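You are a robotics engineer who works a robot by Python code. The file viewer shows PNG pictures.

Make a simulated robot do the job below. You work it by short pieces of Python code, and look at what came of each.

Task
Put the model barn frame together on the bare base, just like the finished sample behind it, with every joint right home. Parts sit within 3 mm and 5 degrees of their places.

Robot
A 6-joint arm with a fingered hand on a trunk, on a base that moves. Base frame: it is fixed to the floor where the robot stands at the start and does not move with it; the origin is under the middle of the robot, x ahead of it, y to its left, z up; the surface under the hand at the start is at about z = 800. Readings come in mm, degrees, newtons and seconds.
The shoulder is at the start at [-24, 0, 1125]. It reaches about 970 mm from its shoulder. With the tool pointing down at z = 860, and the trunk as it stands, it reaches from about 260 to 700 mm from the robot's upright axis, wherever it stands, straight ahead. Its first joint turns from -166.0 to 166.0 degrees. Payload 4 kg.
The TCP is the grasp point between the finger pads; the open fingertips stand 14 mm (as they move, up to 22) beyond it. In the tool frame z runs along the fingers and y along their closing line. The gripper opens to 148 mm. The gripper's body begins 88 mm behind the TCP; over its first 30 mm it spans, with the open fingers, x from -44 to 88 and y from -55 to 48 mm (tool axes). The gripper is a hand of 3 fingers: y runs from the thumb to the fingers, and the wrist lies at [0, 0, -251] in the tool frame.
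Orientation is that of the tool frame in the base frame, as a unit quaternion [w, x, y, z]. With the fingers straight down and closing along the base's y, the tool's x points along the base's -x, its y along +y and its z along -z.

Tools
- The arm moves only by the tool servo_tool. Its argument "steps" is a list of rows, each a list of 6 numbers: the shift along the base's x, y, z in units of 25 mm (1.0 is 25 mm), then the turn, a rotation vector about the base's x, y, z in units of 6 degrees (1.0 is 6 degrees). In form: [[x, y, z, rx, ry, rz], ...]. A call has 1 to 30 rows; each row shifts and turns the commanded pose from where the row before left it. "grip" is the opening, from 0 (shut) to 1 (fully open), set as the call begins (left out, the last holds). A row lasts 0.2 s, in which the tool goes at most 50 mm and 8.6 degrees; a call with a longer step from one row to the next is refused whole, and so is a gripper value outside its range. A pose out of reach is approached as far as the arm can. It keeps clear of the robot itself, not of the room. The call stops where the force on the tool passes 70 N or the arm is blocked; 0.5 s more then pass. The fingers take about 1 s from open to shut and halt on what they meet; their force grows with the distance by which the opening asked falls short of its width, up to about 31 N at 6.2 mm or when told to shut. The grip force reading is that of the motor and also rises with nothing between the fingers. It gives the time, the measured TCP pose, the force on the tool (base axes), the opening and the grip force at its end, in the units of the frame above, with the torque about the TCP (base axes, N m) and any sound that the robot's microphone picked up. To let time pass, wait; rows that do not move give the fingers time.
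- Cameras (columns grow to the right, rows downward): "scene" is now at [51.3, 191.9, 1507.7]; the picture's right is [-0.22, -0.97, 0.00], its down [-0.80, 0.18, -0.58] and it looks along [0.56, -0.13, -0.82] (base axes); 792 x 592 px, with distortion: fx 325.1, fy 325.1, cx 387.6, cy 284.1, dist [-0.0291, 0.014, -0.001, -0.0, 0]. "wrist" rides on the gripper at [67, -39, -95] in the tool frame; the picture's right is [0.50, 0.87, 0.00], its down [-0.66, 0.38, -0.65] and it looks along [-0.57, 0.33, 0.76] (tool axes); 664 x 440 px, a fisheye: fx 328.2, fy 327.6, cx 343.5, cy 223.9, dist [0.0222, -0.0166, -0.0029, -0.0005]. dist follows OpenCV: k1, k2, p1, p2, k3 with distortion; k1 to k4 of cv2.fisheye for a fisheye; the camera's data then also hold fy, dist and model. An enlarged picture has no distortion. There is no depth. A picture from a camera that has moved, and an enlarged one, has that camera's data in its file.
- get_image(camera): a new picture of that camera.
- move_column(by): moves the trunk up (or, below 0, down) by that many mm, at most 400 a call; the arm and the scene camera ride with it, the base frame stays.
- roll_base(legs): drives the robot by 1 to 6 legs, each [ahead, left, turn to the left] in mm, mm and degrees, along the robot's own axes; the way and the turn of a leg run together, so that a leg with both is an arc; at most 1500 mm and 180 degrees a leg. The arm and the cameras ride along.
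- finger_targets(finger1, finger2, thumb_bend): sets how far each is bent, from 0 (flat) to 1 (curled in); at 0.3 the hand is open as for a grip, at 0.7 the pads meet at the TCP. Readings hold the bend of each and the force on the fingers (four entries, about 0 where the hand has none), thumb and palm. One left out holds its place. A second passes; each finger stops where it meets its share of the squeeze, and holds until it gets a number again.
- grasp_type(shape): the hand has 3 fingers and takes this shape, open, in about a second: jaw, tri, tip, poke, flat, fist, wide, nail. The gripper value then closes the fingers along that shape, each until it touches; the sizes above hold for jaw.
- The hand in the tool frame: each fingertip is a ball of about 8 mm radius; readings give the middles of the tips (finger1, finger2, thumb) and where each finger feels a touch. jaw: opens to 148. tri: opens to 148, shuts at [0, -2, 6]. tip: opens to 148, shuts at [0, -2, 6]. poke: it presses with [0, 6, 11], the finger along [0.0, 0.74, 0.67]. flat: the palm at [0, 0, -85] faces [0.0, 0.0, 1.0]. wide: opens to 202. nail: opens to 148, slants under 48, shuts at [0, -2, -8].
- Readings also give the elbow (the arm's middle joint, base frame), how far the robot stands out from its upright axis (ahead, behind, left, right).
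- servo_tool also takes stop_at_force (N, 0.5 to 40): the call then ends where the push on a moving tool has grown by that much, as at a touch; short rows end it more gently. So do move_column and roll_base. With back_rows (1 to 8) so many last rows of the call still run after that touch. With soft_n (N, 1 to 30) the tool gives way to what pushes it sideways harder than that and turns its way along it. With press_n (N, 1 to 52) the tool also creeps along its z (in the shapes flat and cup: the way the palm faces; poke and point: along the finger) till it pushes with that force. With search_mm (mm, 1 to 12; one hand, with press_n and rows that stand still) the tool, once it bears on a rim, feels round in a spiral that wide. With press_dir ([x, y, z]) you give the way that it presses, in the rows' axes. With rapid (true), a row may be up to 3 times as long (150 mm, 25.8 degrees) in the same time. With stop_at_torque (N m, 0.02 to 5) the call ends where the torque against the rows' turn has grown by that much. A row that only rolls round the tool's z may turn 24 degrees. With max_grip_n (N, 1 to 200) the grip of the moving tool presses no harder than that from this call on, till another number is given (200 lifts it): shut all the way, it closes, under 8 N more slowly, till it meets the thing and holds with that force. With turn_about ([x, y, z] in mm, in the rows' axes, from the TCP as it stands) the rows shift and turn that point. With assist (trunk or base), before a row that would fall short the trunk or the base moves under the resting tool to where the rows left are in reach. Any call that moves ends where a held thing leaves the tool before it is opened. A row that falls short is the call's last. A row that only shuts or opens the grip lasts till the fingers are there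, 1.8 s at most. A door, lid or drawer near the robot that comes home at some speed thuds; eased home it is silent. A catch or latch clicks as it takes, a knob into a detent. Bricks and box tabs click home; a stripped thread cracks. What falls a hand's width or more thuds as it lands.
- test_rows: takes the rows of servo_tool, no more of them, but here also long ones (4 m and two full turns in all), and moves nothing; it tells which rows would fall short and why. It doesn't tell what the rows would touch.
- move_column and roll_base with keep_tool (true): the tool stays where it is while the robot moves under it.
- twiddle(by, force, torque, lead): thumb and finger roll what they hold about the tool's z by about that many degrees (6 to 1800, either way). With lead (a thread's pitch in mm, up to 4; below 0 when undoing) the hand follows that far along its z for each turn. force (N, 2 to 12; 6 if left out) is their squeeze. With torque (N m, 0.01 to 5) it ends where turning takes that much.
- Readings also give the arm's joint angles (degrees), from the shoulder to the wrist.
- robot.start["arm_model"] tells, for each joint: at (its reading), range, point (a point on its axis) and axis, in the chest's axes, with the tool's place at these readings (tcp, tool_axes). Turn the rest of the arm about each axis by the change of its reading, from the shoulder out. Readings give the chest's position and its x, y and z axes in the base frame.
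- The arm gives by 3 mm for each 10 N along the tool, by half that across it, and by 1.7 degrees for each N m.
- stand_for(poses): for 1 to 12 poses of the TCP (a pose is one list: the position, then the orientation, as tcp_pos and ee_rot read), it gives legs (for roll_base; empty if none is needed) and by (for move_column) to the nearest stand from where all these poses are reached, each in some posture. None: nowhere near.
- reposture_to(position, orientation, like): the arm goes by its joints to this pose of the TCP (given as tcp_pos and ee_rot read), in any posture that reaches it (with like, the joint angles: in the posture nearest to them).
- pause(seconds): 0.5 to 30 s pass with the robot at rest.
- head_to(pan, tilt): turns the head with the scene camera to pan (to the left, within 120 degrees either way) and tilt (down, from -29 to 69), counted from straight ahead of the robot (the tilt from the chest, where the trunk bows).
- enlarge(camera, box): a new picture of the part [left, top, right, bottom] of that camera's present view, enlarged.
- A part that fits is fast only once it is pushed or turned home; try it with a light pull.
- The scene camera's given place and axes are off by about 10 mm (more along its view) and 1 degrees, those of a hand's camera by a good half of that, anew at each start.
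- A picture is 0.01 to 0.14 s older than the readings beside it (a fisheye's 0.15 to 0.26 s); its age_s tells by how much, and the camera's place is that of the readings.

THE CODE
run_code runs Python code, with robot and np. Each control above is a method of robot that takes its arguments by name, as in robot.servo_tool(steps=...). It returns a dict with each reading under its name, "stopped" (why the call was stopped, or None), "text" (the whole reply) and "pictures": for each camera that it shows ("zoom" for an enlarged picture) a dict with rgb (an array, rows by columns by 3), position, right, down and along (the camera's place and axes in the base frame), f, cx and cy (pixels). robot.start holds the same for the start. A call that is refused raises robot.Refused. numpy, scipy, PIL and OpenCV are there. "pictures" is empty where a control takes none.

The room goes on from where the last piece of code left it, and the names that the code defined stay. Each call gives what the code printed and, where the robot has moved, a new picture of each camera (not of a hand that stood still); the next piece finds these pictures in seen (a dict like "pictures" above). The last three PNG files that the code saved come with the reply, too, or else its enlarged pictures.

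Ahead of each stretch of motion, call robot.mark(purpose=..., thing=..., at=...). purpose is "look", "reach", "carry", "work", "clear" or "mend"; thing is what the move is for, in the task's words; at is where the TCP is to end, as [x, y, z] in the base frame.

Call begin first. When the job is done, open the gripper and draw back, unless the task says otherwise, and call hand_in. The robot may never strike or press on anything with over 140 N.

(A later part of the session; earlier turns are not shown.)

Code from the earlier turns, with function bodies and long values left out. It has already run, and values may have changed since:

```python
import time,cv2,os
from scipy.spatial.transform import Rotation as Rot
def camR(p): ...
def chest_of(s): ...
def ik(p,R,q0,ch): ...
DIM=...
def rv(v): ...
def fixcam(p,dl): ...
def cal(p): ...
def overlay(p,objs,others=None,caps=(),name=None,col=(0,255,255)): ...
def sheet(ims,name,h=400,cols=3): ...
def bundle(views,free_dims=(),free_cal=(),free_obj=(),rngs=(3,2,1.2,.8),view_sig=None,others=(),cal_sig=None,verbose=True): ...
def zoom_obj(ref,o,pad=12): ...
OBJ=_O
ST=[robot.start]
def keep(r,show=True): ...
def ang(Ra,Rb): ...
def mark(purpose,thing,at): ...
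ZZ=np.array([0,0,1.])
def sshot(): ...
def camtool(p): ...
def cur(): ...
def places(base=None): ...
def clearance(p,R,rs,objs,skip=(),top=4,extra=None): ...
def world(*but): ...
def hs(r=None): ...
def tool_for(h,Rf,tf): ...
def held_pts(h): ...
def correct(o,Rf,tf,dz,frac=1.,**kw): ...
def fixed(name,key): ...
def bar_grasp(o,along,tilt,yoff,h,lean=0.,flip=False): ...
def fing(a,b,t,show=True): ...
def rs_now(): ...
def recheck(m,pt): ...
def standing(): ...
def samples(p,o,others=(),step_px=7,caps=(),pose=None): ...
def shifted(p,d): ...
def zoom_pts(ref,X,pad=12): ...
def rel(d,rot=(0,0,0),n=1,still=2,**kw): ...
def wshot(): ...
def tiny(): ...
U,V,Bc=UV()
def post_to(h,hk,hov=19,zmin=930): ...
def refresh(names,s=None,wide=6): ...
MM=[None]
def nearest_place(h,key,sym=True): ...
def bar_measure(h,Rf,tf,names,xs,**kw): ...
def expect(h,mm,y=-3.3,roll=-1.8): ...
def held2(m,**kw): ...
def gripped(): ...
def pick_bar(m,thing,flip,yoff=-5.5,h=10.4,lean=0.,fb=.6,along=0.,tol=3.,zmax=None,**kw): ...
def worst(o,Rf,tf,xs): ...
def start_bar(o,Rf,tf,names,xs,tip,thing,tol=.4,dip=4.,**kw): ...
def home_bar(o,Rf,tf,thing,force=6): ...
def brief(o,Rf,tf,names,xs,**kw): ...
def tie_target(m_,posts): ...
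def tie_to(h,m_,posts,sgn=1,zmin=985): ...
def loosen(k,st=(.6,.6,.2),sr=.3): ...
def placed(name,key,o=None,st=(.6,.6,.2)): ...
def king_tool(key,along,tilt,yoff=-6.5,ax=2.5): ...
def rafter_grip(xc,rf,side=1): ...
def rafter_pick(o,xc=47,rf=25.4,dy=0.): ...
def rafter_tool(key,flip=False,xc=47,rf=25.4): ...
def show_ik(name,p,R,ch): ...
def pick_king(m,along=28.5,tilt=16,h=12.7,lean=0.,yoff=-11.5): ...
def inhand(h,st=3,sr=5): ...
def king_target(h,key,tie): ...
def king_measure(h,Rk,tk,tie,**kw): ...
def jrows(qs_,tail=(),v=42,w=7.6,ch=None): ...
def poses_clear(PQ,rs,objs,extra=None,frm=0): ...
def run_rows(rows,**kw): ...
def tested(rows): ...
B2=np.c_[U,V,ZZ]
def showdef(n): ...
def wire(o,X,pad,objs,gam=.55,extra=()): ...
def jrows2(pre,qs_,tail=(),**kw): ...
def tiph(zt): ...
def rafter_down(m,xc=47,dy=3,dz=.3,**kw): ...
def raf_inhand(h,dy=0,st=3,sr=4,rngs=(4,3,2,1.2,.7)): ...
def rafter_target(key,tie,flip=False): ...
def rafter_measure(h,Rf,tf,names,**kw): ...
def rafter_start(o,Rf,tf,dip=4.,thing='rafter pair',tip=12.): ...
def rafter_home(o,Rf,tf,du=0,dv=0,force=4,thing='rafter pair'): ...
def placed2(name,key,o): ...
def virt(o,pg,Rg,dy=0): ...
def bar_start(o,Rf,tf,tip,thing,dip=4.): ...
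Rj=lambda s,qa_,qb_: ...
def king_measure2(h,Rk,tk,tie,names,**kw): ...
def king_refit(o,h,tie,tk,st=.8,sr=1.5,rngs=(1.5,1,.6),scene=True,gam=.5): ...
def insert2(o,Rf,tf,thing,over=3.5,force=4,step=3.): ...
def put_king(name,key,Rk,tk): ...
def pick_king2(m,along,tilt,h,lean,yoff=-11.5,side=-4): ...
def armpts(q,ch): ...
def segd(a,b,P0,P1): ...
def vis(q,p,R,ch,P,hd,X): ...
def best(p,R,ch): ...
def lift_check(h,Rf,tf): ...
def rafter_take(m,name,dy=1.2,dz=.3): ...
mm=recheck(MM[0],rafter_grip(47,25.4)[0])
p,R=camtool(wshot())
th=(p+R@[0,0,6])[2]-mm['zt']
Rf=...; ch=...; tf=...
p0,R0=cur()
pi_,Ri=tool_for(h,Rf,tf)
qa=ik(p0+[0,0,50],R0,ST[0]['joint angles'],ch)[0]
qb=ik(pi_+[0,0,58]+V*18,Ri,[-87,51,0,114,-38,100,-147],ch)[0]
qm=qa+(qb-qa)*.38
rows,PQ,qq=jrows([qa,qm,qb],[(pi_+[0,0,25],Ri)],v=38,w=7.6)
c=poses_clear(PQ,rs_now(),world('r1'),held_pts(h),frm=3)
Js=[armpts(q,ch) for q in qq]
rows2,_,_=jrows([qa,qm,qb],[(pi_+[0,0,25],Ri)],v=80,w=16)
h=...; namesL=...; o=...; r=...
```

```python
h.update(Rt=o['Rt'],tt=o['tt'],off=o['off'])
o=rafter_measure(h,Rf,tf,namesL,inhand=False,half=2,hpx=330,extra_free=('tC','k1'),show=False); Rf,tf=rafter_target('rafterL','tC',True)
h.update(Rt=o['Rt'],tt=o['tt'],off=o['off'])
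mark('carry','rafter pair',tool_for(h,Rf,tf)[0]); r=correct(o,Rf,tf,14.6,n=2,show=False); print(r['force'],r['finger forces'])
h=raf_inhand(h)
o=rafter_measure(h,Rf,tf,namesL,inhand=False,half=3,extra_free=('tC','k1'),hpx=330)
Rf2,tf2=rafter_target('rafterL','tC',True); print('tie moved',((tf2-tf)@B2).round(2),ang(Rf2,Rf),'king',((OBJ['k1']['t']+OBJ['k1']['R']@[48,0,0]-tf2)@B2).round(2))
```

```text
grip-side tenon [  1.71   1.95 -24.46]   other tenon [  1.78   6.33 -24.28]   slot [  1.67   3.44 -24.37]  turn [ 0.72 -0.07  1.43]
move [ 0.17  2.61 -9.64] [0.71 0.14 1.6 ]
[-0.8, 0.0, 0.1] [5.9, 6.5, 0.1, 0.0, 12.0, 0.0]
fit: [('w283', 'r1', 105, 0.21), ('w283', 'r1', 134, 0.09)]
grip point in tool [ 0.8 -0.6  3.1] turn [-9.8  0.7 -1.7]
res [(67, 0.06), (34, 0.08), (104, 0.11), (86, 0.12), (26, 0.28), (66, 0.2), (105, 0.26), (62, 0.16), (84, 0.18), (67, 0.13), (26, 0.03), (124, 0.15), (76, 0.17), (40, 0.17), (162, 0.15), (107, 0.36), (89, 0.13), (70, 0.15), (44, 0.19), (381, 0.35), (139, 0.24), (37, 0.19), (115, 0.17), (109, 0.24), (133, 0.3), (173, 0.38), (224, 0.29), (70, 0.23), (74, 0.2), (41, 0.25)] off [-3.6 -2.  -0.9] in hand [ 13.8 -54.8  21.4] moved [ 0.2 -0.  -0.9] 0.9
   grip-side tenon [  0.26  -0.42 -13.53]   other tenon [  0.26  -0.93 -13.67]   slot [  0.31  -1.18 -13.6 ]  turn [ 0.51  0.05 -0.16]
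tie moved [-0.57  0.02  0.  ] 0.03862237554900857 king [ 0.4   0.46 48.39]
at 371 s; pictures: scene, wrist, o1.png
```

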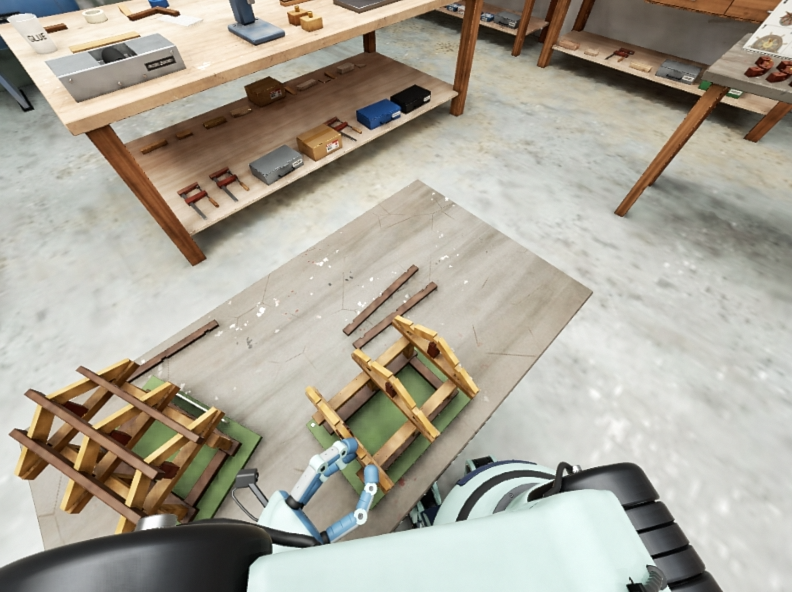

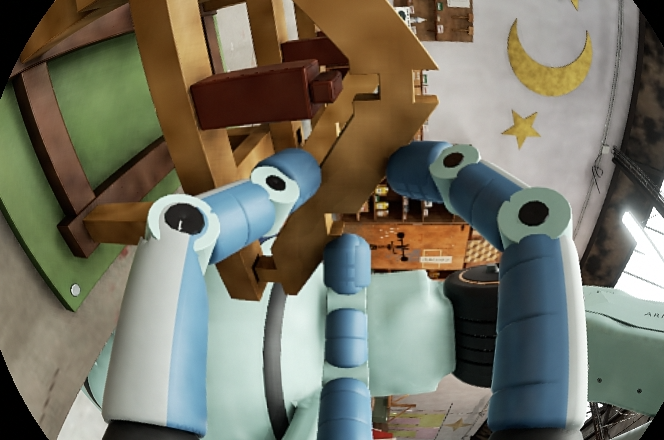

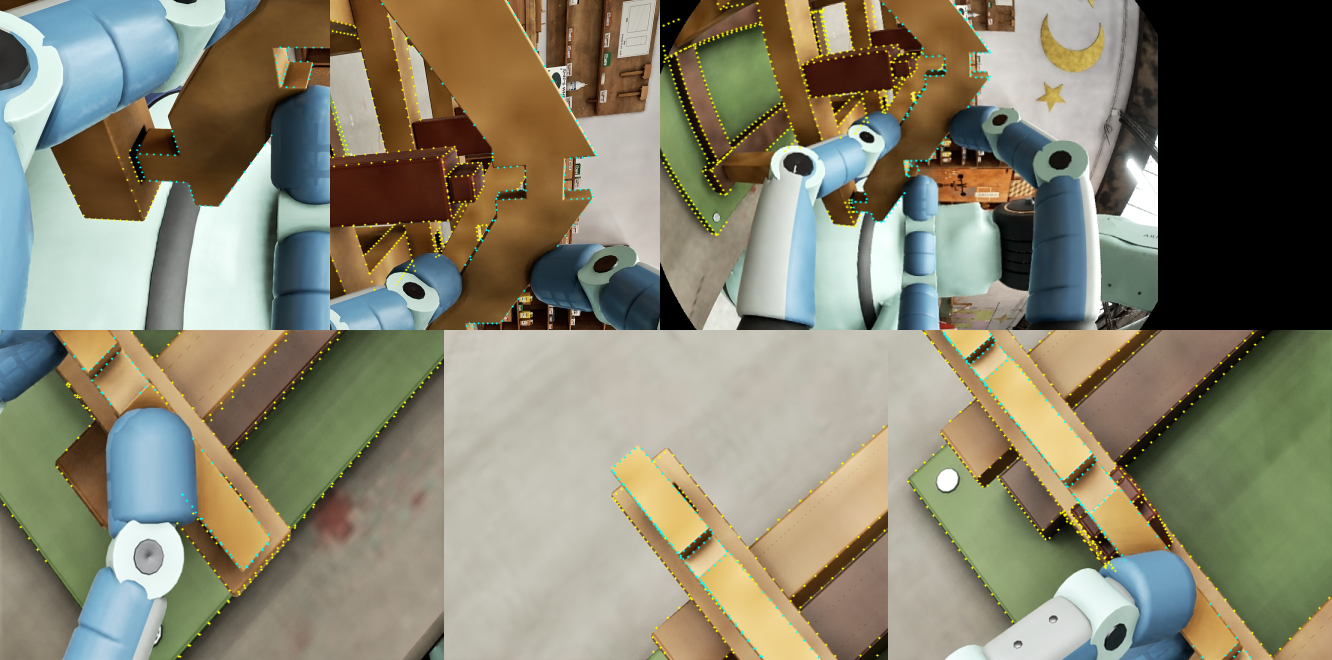

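```python
Rf,tf=Rf2,tf2
rafter_start(o,Rf,tf,dip=3.5); h.update(Rt=o['Rt'],tt=o['tt'],off=o['off']); h=raf_inhand(h)
o=rafter_measure(h,Rf,tf,namesL,inhand=False,half=3,hpx=330,show=False)
```

```text
side [ -0.23  -0.95 -13.45] turn [ 0.51  0.05 -0.2 ]
[0.3, -0.2, -0.6] [-0.04, 0.03, 0.02] [6.0, 6.5, 0.1, 0.0, 12.0, 0.1] None
fit: [('w286', 'r1', 105, 0.21), ('w286', 'r1', 134, 0.1)]
grip point in tool [ 0.8 -0.6  3.1] turn [-9.7  0.8 -1.8]
   grip-side tenon [-0.12  0.14 -7.9 ]   other tenon [-0.11  0.36 -6.58]   slot [-0.54 -0.01 -7.24]  turn [ 0.27 -0.43  0.07]
at 373 s; pictures: scene, wrist, o1.png
```

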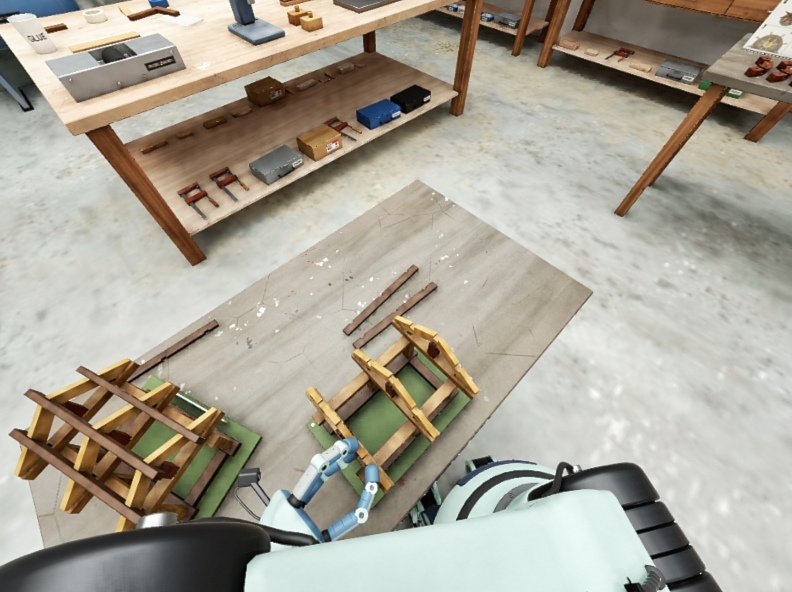

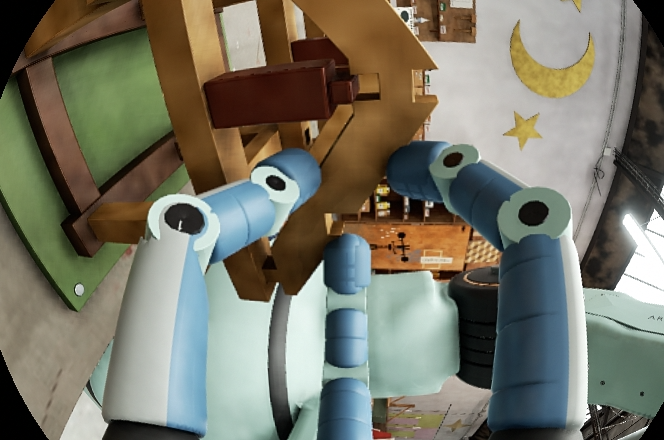

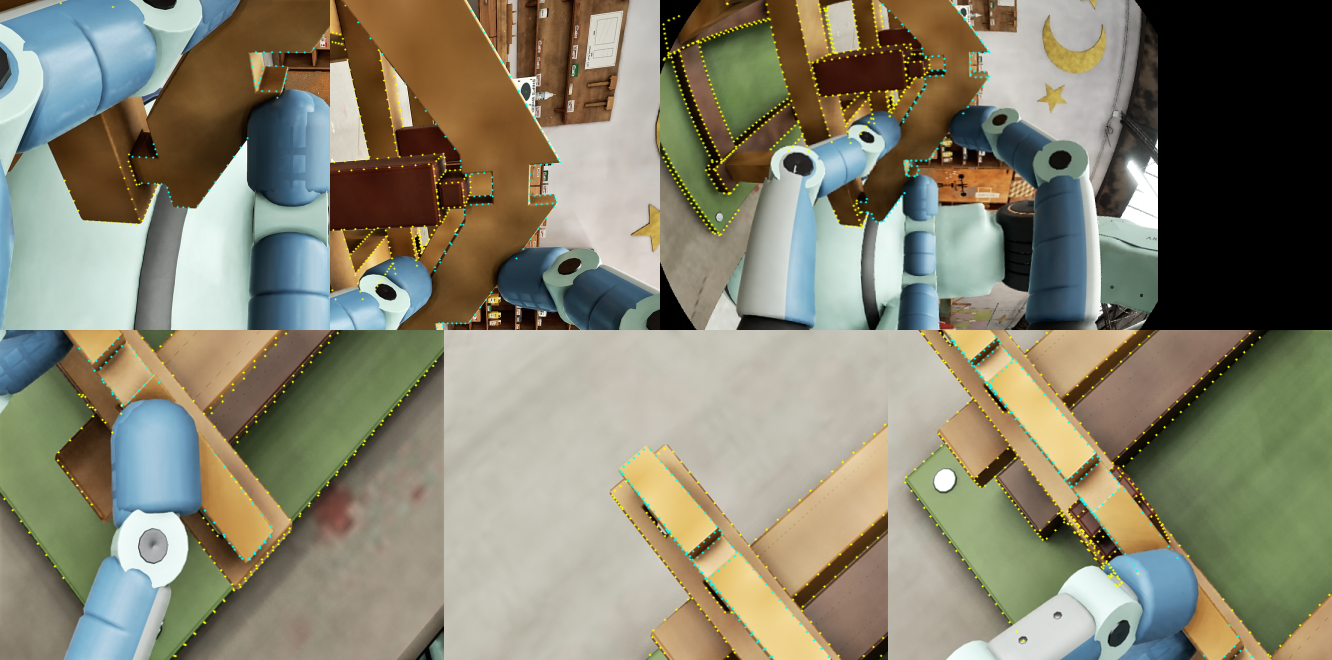

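```python
rafter_home(o,Rf,tf,du=0,dv=0,force=3.5)
h.update(Rt=o['Rt'],tt=o['tt'],off=o['off']); h=raf_inhand(h)
o=rafter_measure(h,Rf,tf,namesL,inhand=False,half=3,hpx=300,show=False); hs()
for th_ in (22,24,26): print(th_,clearance(*o['tool'],[44,44,th_],world('r1'),top=2), clearance(*o['tool'],[44,44,th_],[dict(o,name='r1')],top=1))
```

```text
down 7.1 of 7.2 [-0.3, 0.6, -0.3] [1.1, 2.9, 0.0, 0.0, 3.6, 0.0] stopped in row 4: th
fit: [('w289', 'r1', 78, 0.38), ('w289', 'r1', 89, 0.21)]
grip point in tool [ 2.6 -1.5  0. ] turn [-11.    2.4  -1.7]
   grip-side tenon [-1.79 -5.02 -0.05]   other tenon [-1.79 -5.37  0.4 ]   slot [-1.94 -5.9   0.18]  turn [ 0.71 -0.15 -0.11]
{'bend': [0.6, 0.59, 0.68], 'finger forces': [1.1, 2.9, 0.0, 0.0, 3.6, 0.0], 'fingertips': [[22.9, 15.2, 5.9], [-22.5, 15.4, 5.8], [0.4, -11.3, 5.9]], 'touch': [[23.9, 10.3, 14.7], [-25.1, 10.4, 13.9], [-3.5, -11.7, 15.3]]}
22 [('tC', (10.7, 'thd')), ('k1', (15.7, 'thd'))] [('r1', (-2.9, 'thtip'))]
24 [('tC', (9.6, 'thd')), ('k1', (14.8, 'thd'))] [('r1', (-1.0, 'thtip'))]
26 [('tC', (8.2, 'thtip')), ('k1', (13.9, 'thtip'))] [('r1', (1.0, 'thtip'))]
at 374 s; pictures: scene, wrist, o1.png
```

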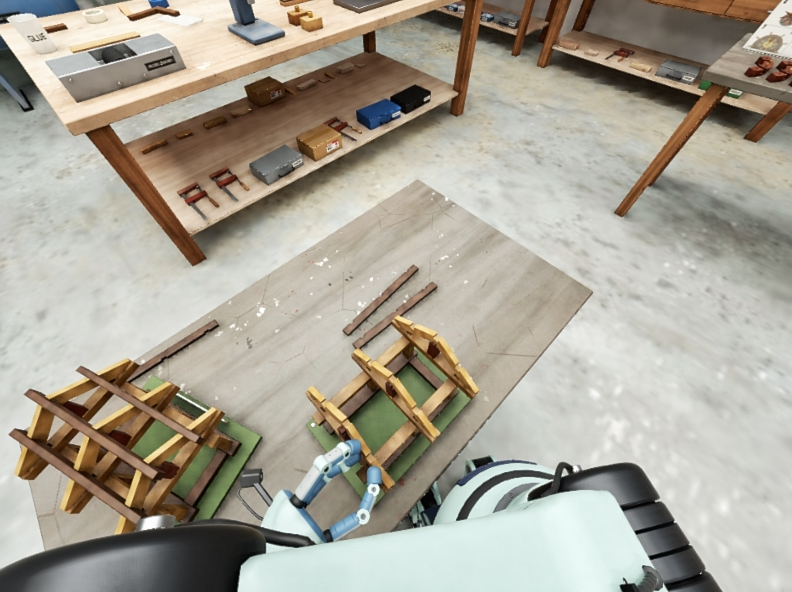

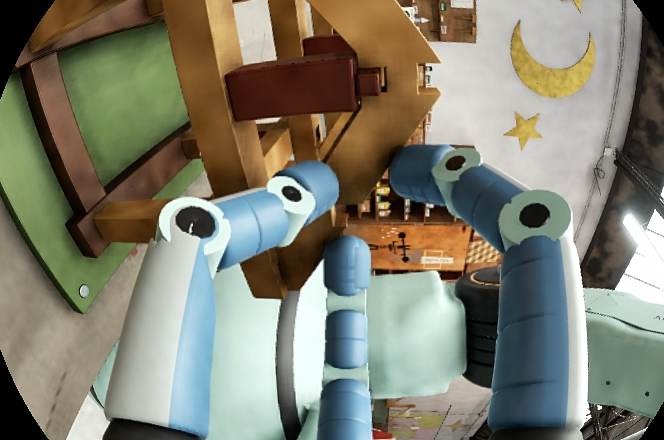

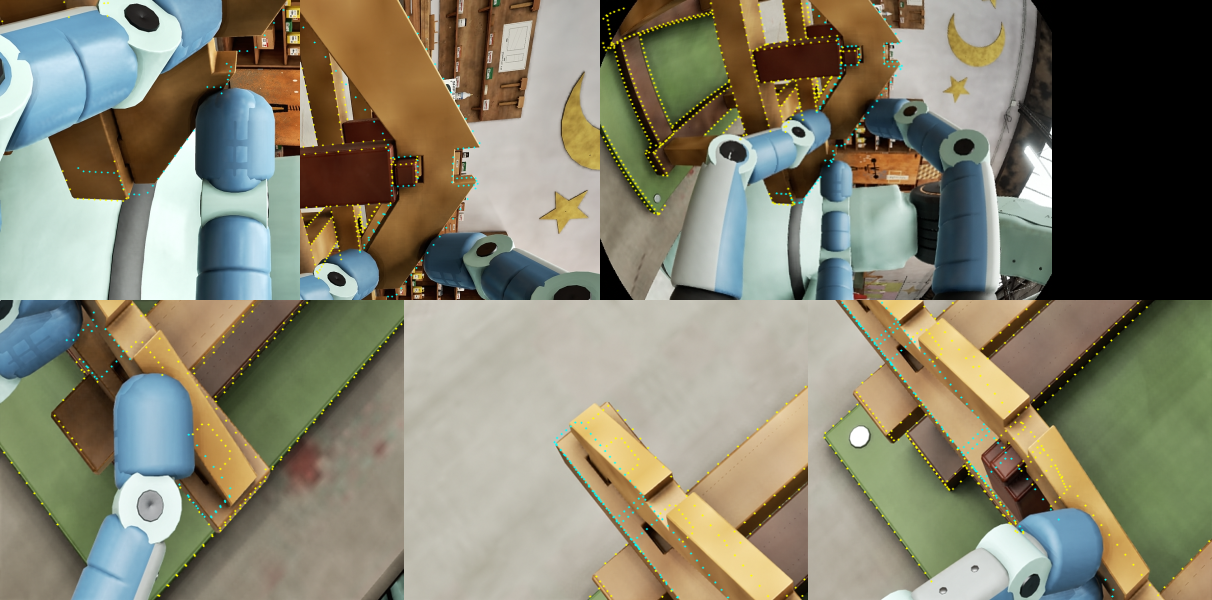

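```python
mark('clear','rafter pair',cur()[0]+cur()[1]@[0,0,-26]); fing(.52,.52,.6)
p0,R0=cur(); r=rel(R0@[0,0,-14],n=1,show=False); print(r['force'],r['finger forces'])
fixed('r1','rafterL'); OBJ['r1']['R']=Rf.copy(); OBJ['r1']['t']=tf.copy(); loosen('r1',(.6,.6,.2))
s=sshot(); w=wshot(); z=zoom_obj(s,OBJ['r1'],12); zw=zoom_pts(w,[tf+ZZ*20,tf+ZZ*72],25)
sheet([overlay(z,[OBJ['r1'],OBJ['tC']],caps=s['caps']),zw['rgb']],'o1.png',h=600)
```

```text
F [0.4, -0.1, 0.4] {'bend': [0.52, 0.52, 0.6], 'finger forces': [0.0, 0.0, 0.0, 0.0, 0.0, 0.0], 'fingertips': [[34.4, 21.0, 6.3], [-36.1, 20.8, 5.3], [-0.6, -26.3, 6.2]], 'touch': None}
[0.3, 0.7, -0.8] [0.0, 0.1, 0.1, 0.0, 0.0, 0.0]
at 376 s; pictures: scene, wrist, o1.png
```

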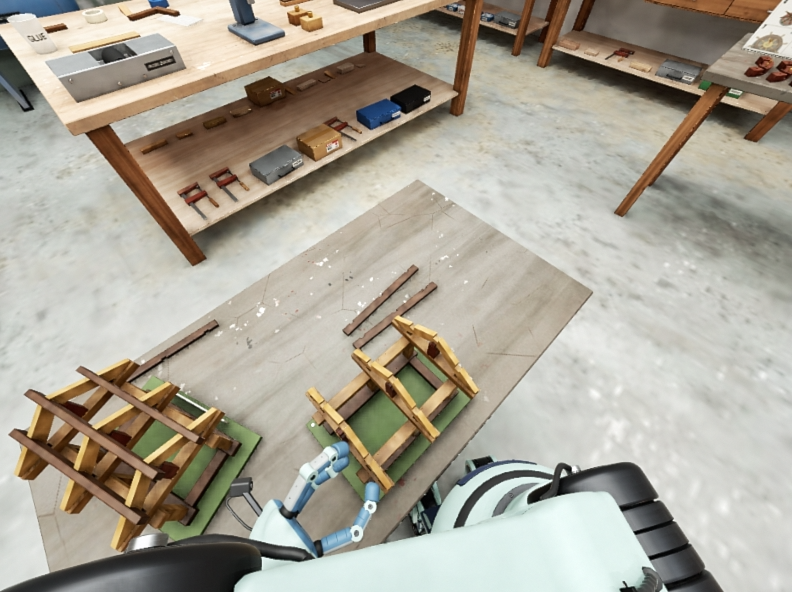

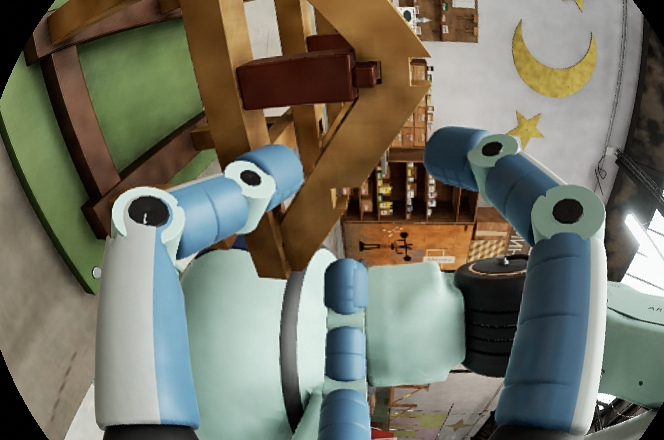

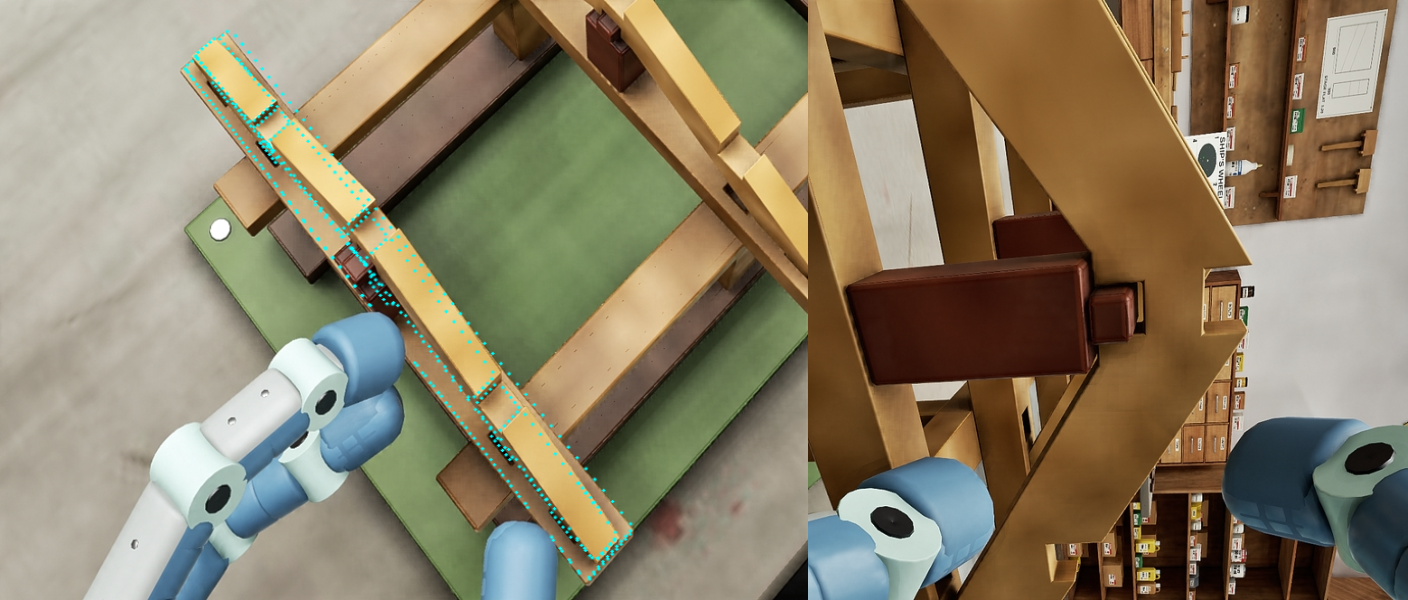

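```python
def check_parts(names,refs,fixed_names,use_wrist=True,sr=4,st=1.5,zs=1.,rngs=(4,2.5,1.5,.8),off=None,pad=12,scene=True,h=420,save='o1.png'):
    pl=places(); vs=[]; fx=[OBJ[k] for k in fixed_names]; fo=[]
    for k in names:
        o=dict(OBJ[k]); o['prior']=(o['R'].copy(),o['t'].copy(),np.array([st,st,zs]),np.full(3,sr)); o['c']=[0,0,0]; fo.append(o)
    oth=fo+[OBJ['base']]+[OBJ[k] for k in standing() if k not in names]; R_=[]
    if scene: R_.append(sshot())
    if use_wrist: R_.append(shifted(wshot(),np.zeros(3) if off is None else off))
    base_vs=[]
    for ref in R_:
        z=zoom_obj(ref,OBJ['base'],10) if ref['cam']=='scene' else ref
        if z is not None: base_vs.append((z,fx+[OBJ['base']]))
        for o in fo:
            z=zoom_obj(ref,o,pad) if ref['cam']=='scene' else zoom_pts(ref,refs or [o['t']],60)
            if z is not None: vs.append((z,[o]+fx))
    r=bundle(base_vs,rngs=(4,2.5,1.5),view_sig=(3,.5),others=oth,verbose=False)
    r=bundle(base_vs+vs,free_obj=fo,rngs=rngs,view_sig=(3,.5),others=oth,verbose=False,VD0=r['VD']); ims=[]
    for o in fo:
        q=pl[o['key']]; Rq=min([q['R']@rv(x) for x in([0,0,0],[0,180,0],[180,0,0],[0,0,180])],key=lambda R:ang(R,o['R']))
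        print(o['key'],'off',((o['t']-q['t'])@B2).round(1),'turn',(np.degrees(Rot.from_matrix(o['R']@Rq.T).as_rotvec())@B2).round(1))
    for z,ob in vs:
        q=fixcam(cal(z),r['VD'][z['vid']]); im=np.ascontiguousarray(z['rgb']).copy()
        for b,col in [(ob[0],(0,255,255))]+[(f,(255,255,0)) for f in fx]:
            for u in samples(q,b,oth,step_px=7,caps=z['caps'])[2]: cv2.circle(im,(int(round(u[0]*8)),int(round(u[1]*8))),10,col,-1,cv2.LINE_AA,3)
        ims.append(im)
    if save: sheet(ims,save,h=h,cols=3)
    return fo
fo=check_parts(['r1'],[tf+ZZ*20,tf+ZZ*72],['tC','l1','l2','tB','k1'],off=o['off'],h=600)
```

```text
rafterL off [-0.1 -0.1  0.8] turn [ 3.6 -0.   0.1]
at 376 s; pictures: o1.png
```

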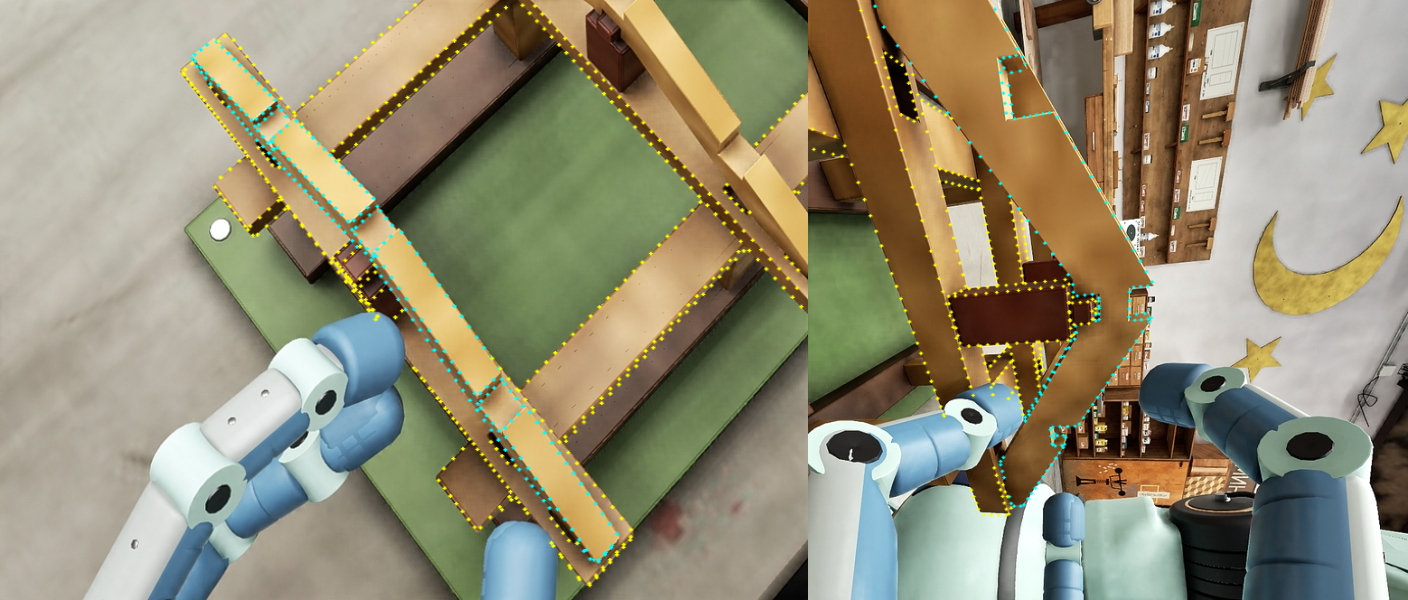

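```python
OBJ['r1'].update(R=fo[0]['R'],t=fo[0]['t'])
def locate(names,off0,rngs=(3,2,1.2,.8)):
    w0=wshot(); p0,R=camtool(w0); w=shifted(w0,off0); p=p0+off0; fx=[OBJ[k] for k in names]+[OBJ['base']]; oth=[OBJ[k] for k in standing()]+[OBJ['base']]
    vs=[(w,fx)]; z=zoom_pts(w,[p+R@[0,0,15]],60)
    if z is not None: vs.append((z,fx))
    r=bundle(vs,rngs=rngs,view_sig=(3,.6),others=oth,verbose=False); wc=fixcam(cal(w),r['VD'][w['vid']]); Rw=camR(wc).T@camR(cal(w)); pw=wc['position']+Rw@(p-cal(w)['position'])
    return pw,Rw@R,pw-p0
pw,Rw,off=locate(['tC','l1','l2','tB','k1','r1'],o['off']); print(off.round(1))
Q=OBJ['r1']; tips=np.array(ST[0]['fingertips']); TL=(pw+tips@Rw.T-Q['t'])@Q['R']; print('tips in rafter frame',TL.round(1)); print((Q['R'].T@B2).round(2))
for dz in (0,3,5):
  for d in (18,20,22):
    pp=pw-V*d+ZZ*dz; print(dz,d,((pp+tips@Rw.T-Q['t'])@Q['R'])[0].round(1),clearance(pp,Rw,rs_now(),world(),top=3),clearance(pp,Rw,rs_now(),[Q],skip=('th',),top=1))
tiny()
```

```text
[-2.9 -1.  -1.5]
tips in rafter frame [[29.4 74.1 22.9]
 [86.7 32.9 22.8]
 [30.6 15.4 27.4]]
[[-1.   -0.   -0.  ]
 [-0.   -0.06  1.  ]
 [-0.    1.    0.06]]
0 18 [29.5 75.2  4.9] [('r1', (2.6, 'thtip')), ('tC', (8.0, 'thd')), ('k1', (11.6, 'thd'))] [('r1', (5.9, 'f2tip'))]
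0 20 [29.5 75.3  2.9] [('r1', (1.8, 'thtip')), ('tC', (7.3, 'thd')), ('k1', (11.0, 'thd'))] [('r1', (6.0, 'f2tip'))]
0 22 [29.5 75.4  1. ] [('r1', (1.3, 'thtip')), ('tC', (6.9, 'thd')), ('k1', (10.5, 'thd'))] [('r1', (6.1, 'f2tip'))]
3 18 [29.5 78.2  5.1] [('r1', (0.6, 'thtip')), ('tC', (10.8, 'thd')), ('k1', (11.6, 'thd'))] [('r1', (8.4, 'f2tip'))]
3 20 [29.5 78.3  3.1] [('r1', (-0.4, 'thtip')), ('tC', (10.2, 'thd')), ('k1', (11.0, 'thd'))] [('r1', (8.5, 'f2tip'))]
3 22 [29.5 78.4  1.1] [('r1', (-1.1, 'thtip')), ('tC', (9.8, 'thd')), ('k1', (10.5, 'thd'))] [('r1', (8.6, 'f2tip'))]
5 18 [29.5 80.2  5.3] [('r1', (-0.6, 'thtip')), ('k1', (11.6, 'thd')), ('tC', (12.7, 'thd'))] [('r1', (10.0, 'f2tip'))]
5 20 [29.5 80.3  3.3] [('r1', (-1.8, 'thtip')), ('k1', (11.0, 'thd')), ('tC', (12.2, 'thd'))] [('r1', (10.1, 'f2tip'))]
5 22 [29.5 80.4  1.3] [('r1', (-2.6, 'thtip')), ('k1', (10.5, 'thd')), ('tC', (11.8, 'thd'))] [('r1', (10.2, 'f2tip'))]
at 376 s; pictures: o1.png
```

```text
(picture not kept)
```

```python
p0,R0=cur(); mark('mend','rafter pair',p0-V*21)
r=rel(-V*21-ZZ*1.2,n=2,show=False); print(r['force'],r['finger forces'])
if max(r['finger forces'])<.5:
    fing(.61,None,None)
    fo=check_parts(['r1'],[tf+ZZ*20,tf+ZZ*72],['tC','l1','l2','tB','k1'],off=off,h=450); OBJ['r1'].update(R=fo[0]['R'],t=fo[0]['t'])
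```

```text
[0.0, 0.1, -0.1] [0.1, 0.0, 0.0, 0.1, 0.1, 0.0]
F [0.2, 0.3, -0.4] {'bend': [0.61, 0.52, 0.6], 'finger forces': [0.5, 0.0, 0.0, 0.1, 0.0, 0.0], 'fingertips': [[21.7, 12.7, 6.7], [-36.1, 20.8, 5.3], [-0.6, -26.3, 6.2]], 'touch': [[22.2, 5.0, 6.5], None, None]}
rafterL off [-0.1 -0.2  0.8] turn [ 3.5 -0.1  0.1]
at 378 s; pictures: scene, wrist, o1.png
```

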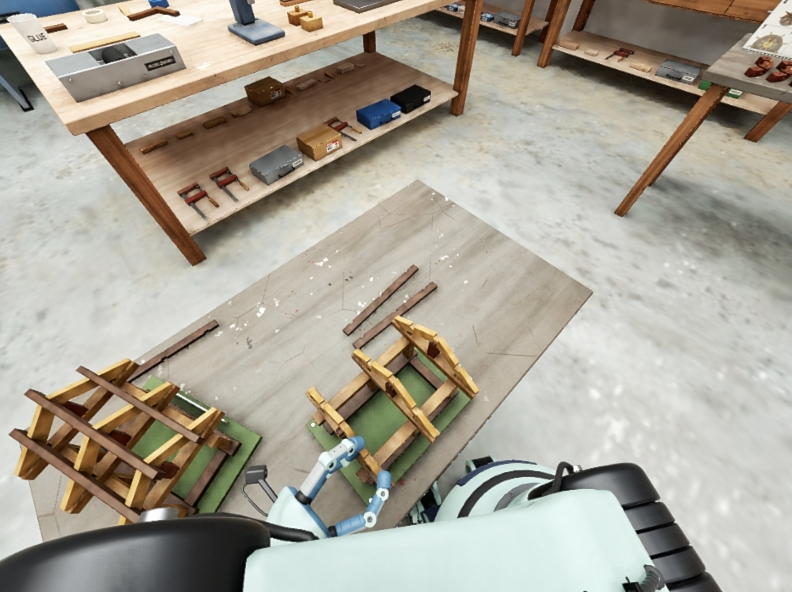

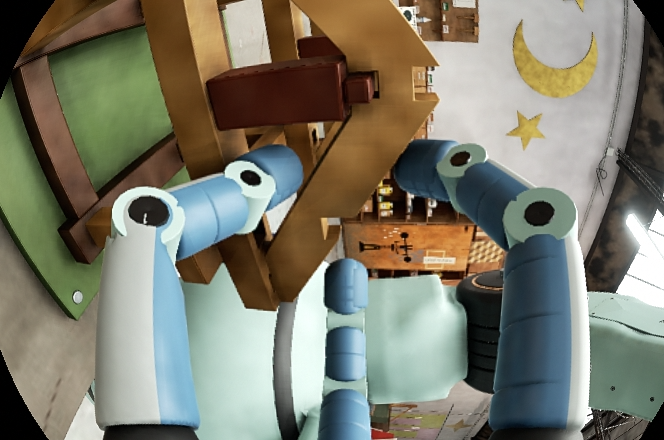

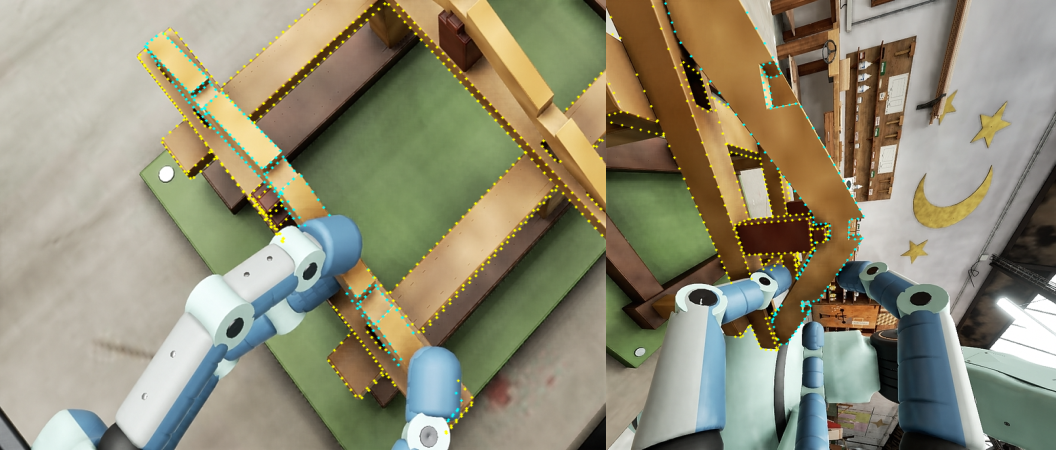

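```python
mark('mend','rafter pair',cur()[0]+V*3.4-ZZ*1.5)
rows=[list(-ZZ*1.5/25)+[0,0,0]]+[list(V*1.7/25)+[0,0,0]]*2+[[0.]*6]*2
r=keep(robot.servo_tool(steps=rows),False); print(r['force'],r['finger forces'])
OBJ['r1']['R']=rv(-U*2.5)@OBJ['r1']['R']
fo=check_parts(['r1'],[tf+ZZ*20,tf+ZZ*72],['tC','l1','l2','tB','k1'],off=off,h=450); OBJ['r1'].update(R=fo[0]['R'],t=fo[0]['t'])
```

```text
[-0.7, -1.5, 2.3] [2.7, 0.1, 0.0, 0.0, 0.0, 0.1]
rafterL off [ 0.3 -0.5  1.2] turn [ 0.5 -0.4  0.1]
at 379 s; pictures: scene, wrist, o1.png
```

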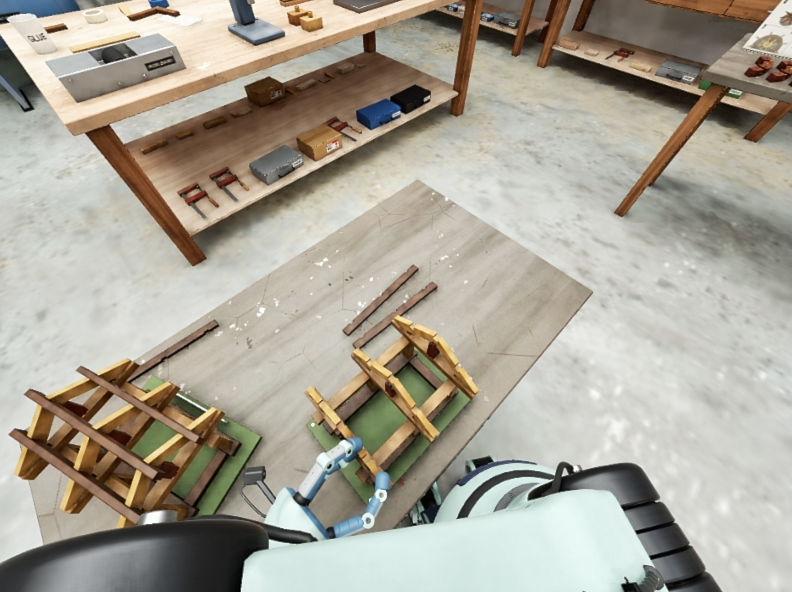

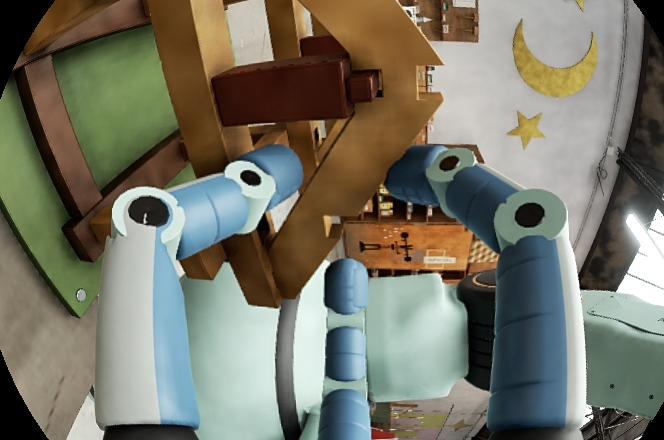

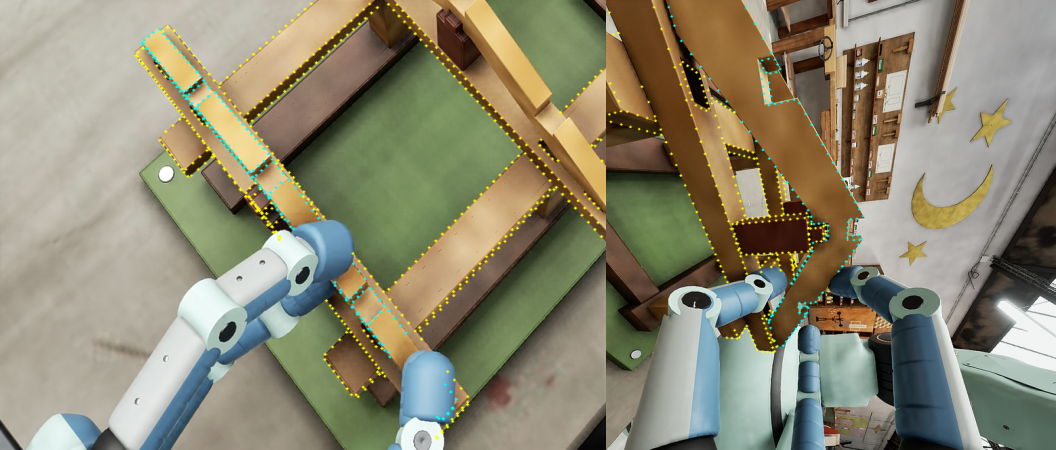

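```python
f3=check_parts(['r1','r3','r2'],None,['tA','tB','tC','l1','l2'],use_wrist=False,zs=.3,sr=2.5,rngs=(3,2,1.2,.8),save='o2.png',h=420)
c0=places()['rafterM']['t']
for q in f3:
    sg=np.sign(q['R'][:,0]@U); print(q['key'],[((q['t']+q['R']@[sg*x,y,0]-c0)@B2).round(1) for x,y in((-55,32),(0,66),(55,32))])
w=shifted(wshot(),off); ims=[(255*(zoom_pts(w,X,pad)['rgb']/255.)**.6).astype(np.uint8) for X,pad in(([tf+ZZ*46],16),([tf-U*86],20),([tf],16))]
sheet(ims,'o1.png',h=440)
```

```text
rafterL off [ 0.4 -0.2  1.2] turn [-0.2 -0.6  0.2]
rafterM off [0.7 0.2 0.1] turn [-0.4 -0.4  0. ]
rafterR off [-0.4 -0.2  0.1] turn [-0.5 -0.4 -0.2]
rafterL [array([-54.9, 105.1,  32.7]), array([ -0.3, 105.4,  67.2]), array([ 55. , 105.4,  33.8])]
rafterM [array([-54.5,   0.4,  31.7]), array([ 0.3,  0.7, 66.1]), array([55.5,  0.4, 32.4])]
rafterR [array([ -55.6, -105. ,   31.8]), array([  -0.8, -105. ,   66.1]), array([  54.4, -105.4,   32.5])]
at 379 s; pictures: o2.png, o1.png
```

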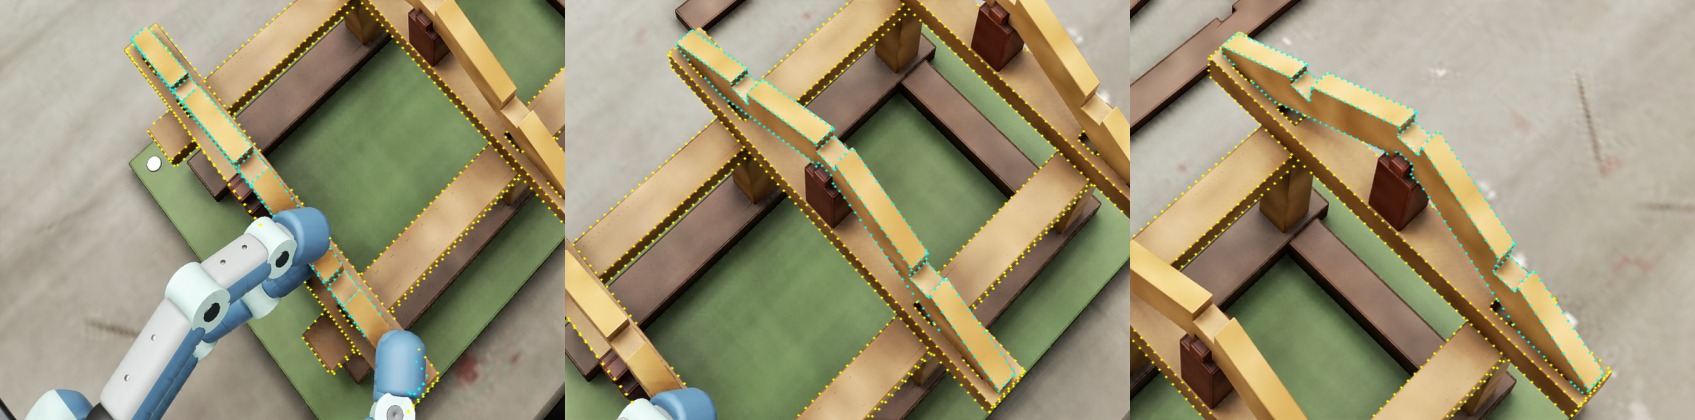

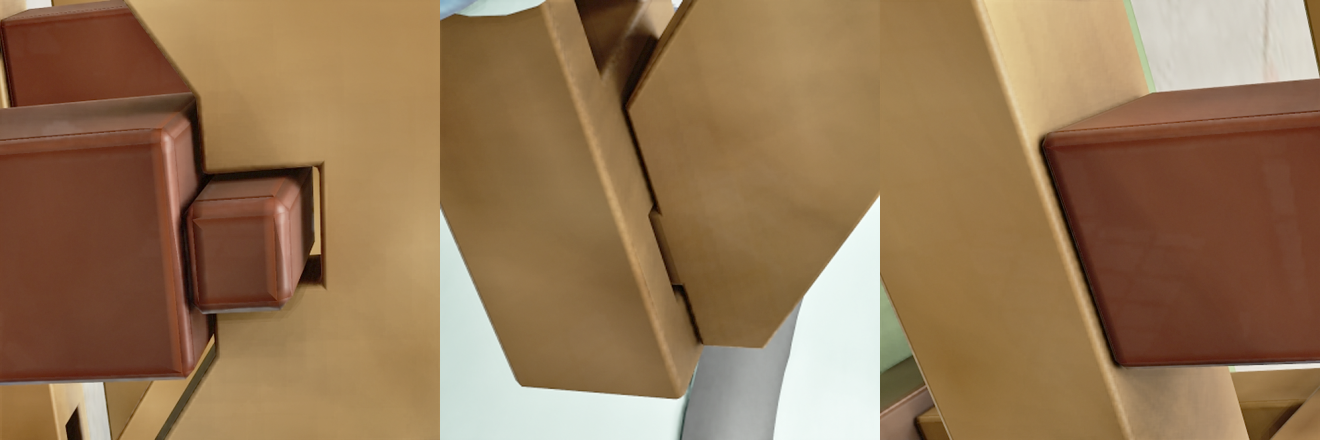

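```python
for q in f3: OBJ[q['name']].update(R=q['R'],t=q['t'])
pl=places()
for n in ('r1','r3','r2'):
    Q=OBJ[n]; Rq=min([pl[Q['key']]['R']@rv(x) for x in([0,0,0],[0,180,0])],key=lambda R:ang(R,Q['R'])); w_=np.degrees(Rot.from_matrix(Q['R']@Rq.T).as_rotvec())@B2
    Q['R']=rv(U*w_[0]+ZZ*w_[2])@Rq; Q['t'][2]=pl[Q['key']]['t'][2]+.2; loosen(n,(.6,.6,.2))
def purlin_tool(key,far=False,vg=0.,roll=-3.,yo=-2.):
    q=pl[key]; Rq=q['R'] if far else q['R']@rv([0,180,0]); Rt=rv([roll,0,0])@np.diag([1.,-1,-1]); tt=np.array([0,yo,6+8.5-DIM['ut']/2+.3])-Rt@[vg*(Rq[:,0]@V),0,0]
    hv=dict(name='u',kind='purlin',Rt=Rt,tt=tt); return tool_for(hv,Rq,q['t'])
ridge=dict(pl['purlinC']); near=dict(pl['purlinN'])
for key,far,extra in (('purlinC',False,[]),('purlinN',False,[ridge]),('purlinF',True,[ridge,near]),('purlinC',True,[near])):
    for vg in (0,105.3,-105.3):
        p,R=purlin_tool(key,far,vg); print(key,far,vg,(p@B2).round(),clearance(p,R,[26,26,19],world()+extra,top=3),clearance(p,R,[36,36,30],world()+extra,top=2))
for n in ('u1','u2','u3'):
    pg,Rg=bar_grasp(OBJ[n],0,0,-4,8.6); print(n,(pg@B2).round(),(Rg.T@B2).round(2)[:2],clearance(pg,Rg,[31]*3,world(n),top=3))
tiny()
```

```text
purlinC False 0 [ 393. -137. 1006.] [('k3', (5.7, 'f2tip')), ('r3', (5.9, 'thtip')), ('tB', (27.3, 'palm'))] [('k3', (14.1, 'f2tip')), ('r3', (16.9, 'thtip'))]
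purlinC False 105.3 [ 393.  -32. 1006.] [('k1', (5.2, 'f2tip')), ('r1', (5.9, 'thtip')), ('tC', (27.2, 'palm'))] [('k1', (13.7, 'f2tip')), ('r1', (16.8, 'thtip'))]
purlinC False -105.3 [ 393. -242. 1006.] [('k2', (5.5, 'f2tip')), ('r2', (5.9, 'thtip')), ('tA', (28.0, 'palm'))] [('k2', (14.0, 'f2tip')), ('r2', (16.8, 'thtip'))]
purlinN False 0 [ 338. -137.  971.] [('r3', (6.0, 'thtip')), ('tB', (13.8, 'f2d')), ('l2', (20.1, 'f1d'))] [('r3', (14.8, 'thtip')), ('l2', (15.3, 'f1d'))]
purlinN False 105.3 [338. -32. 971.] [('r1', (5.7, 'thtip')), ('tC', (14.0, 'f2d')), ('l2', (20.1, 'f1d'))] [('r1', (14.7, 'thtip')), ('l2', (15.4, 'f1d'))]
purlinN False -105.3 [ 338. -242.  971.] [('r2', (5.2, 'thtip')), ('tA', (14.1, 'f1d')), ('l2', (20.1, 'f2d'))] [('r2', (14.2, 'thtip')), ('l2', (15.3, 'f2d'))]
purlinF True 0 [ 468. -137.  971.] [('r3', (4.9, 'thtip')), ('tB', (14.0, 'f2d')), ('l1', (19.7, 'f2d'))] [('r3', (14.1, 'thtip')), ('l1', (14.8, 'f2d'))]
purlinF True 105.3 [468. -32. 971.] [('r1', (5.2, 'thtip')), ('tC', (14.2, 'f2d')), ('l1', (19.9, 'f2d'))] [('r1', (14.3, 'thtip')), ('l1', (15.1, 'f2d'))]
purlinF True -105.3 [ 468. -242.  971.] [('r2', (5.8, 'thtip')), ('tA', (13.5, 'f2d')), ('l1', (19.6, 'f1d'))] [('r2', (14.7, 'thtip')), ('l1', (14.8, 'f1d'))]
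purlinC True 0 [ 413. -137. 1006.] [('k3', (5.7, 'f1tip')), ('r3', (5.9, 'thtip')), ('tB', (27.3, 'palm'))] [('k3', (14.1, 'f1tip')), ('r3', (16.8, 'thtip'))]
purlinC True 105.3 [ 413.  -32. 1006.] [('k1', (5.2, 'f1tip')), ('r1', (5.9, 'thtip')), ('tC', (28.0, 'palm'))] [('k1', (13.7, 'f1tip')), ('r1', (16.8, 'thtip'))]
purlinC True -105.3 [ 413. -242. 1006.] [('k2', (5.5, 'f1tip')), ('r2', (5.9, 'thtip')), ('tA', (26.4, 'palm'))] [('k2', (14.0, 'f1tip')), ('r2', (16.8, 'thtip'))]
u1 [ 566. -307.  815.] [[ 0.03  1.    0.  ]
 [ 1.   -0.03  0.  ]] [('tA', (0.2, 'cam')), ('table', (0.3, 'f1tip')), ('r2', (11.6, 'cam'))]
u2 [ 627. -313.  815.] [[-0.08  1.    0.  ]
 [ 1.    0.08  0.  ]] [('table', (0.3, 'f1tip')), ('u1', (12.0, 'thd')), ('tA', (52.0, 'cam'))]
u3 [854. 170. 815.] [[-0.03 -1.    0.  ]
 [-1.    0.03  0.  ]] [('table', (0.3, 'f1tip')), ('Sbase', (5.0, 'f2d')), ('StieL', (22.0, 'palm'))]
at 379 s; pictures: o1.png
```

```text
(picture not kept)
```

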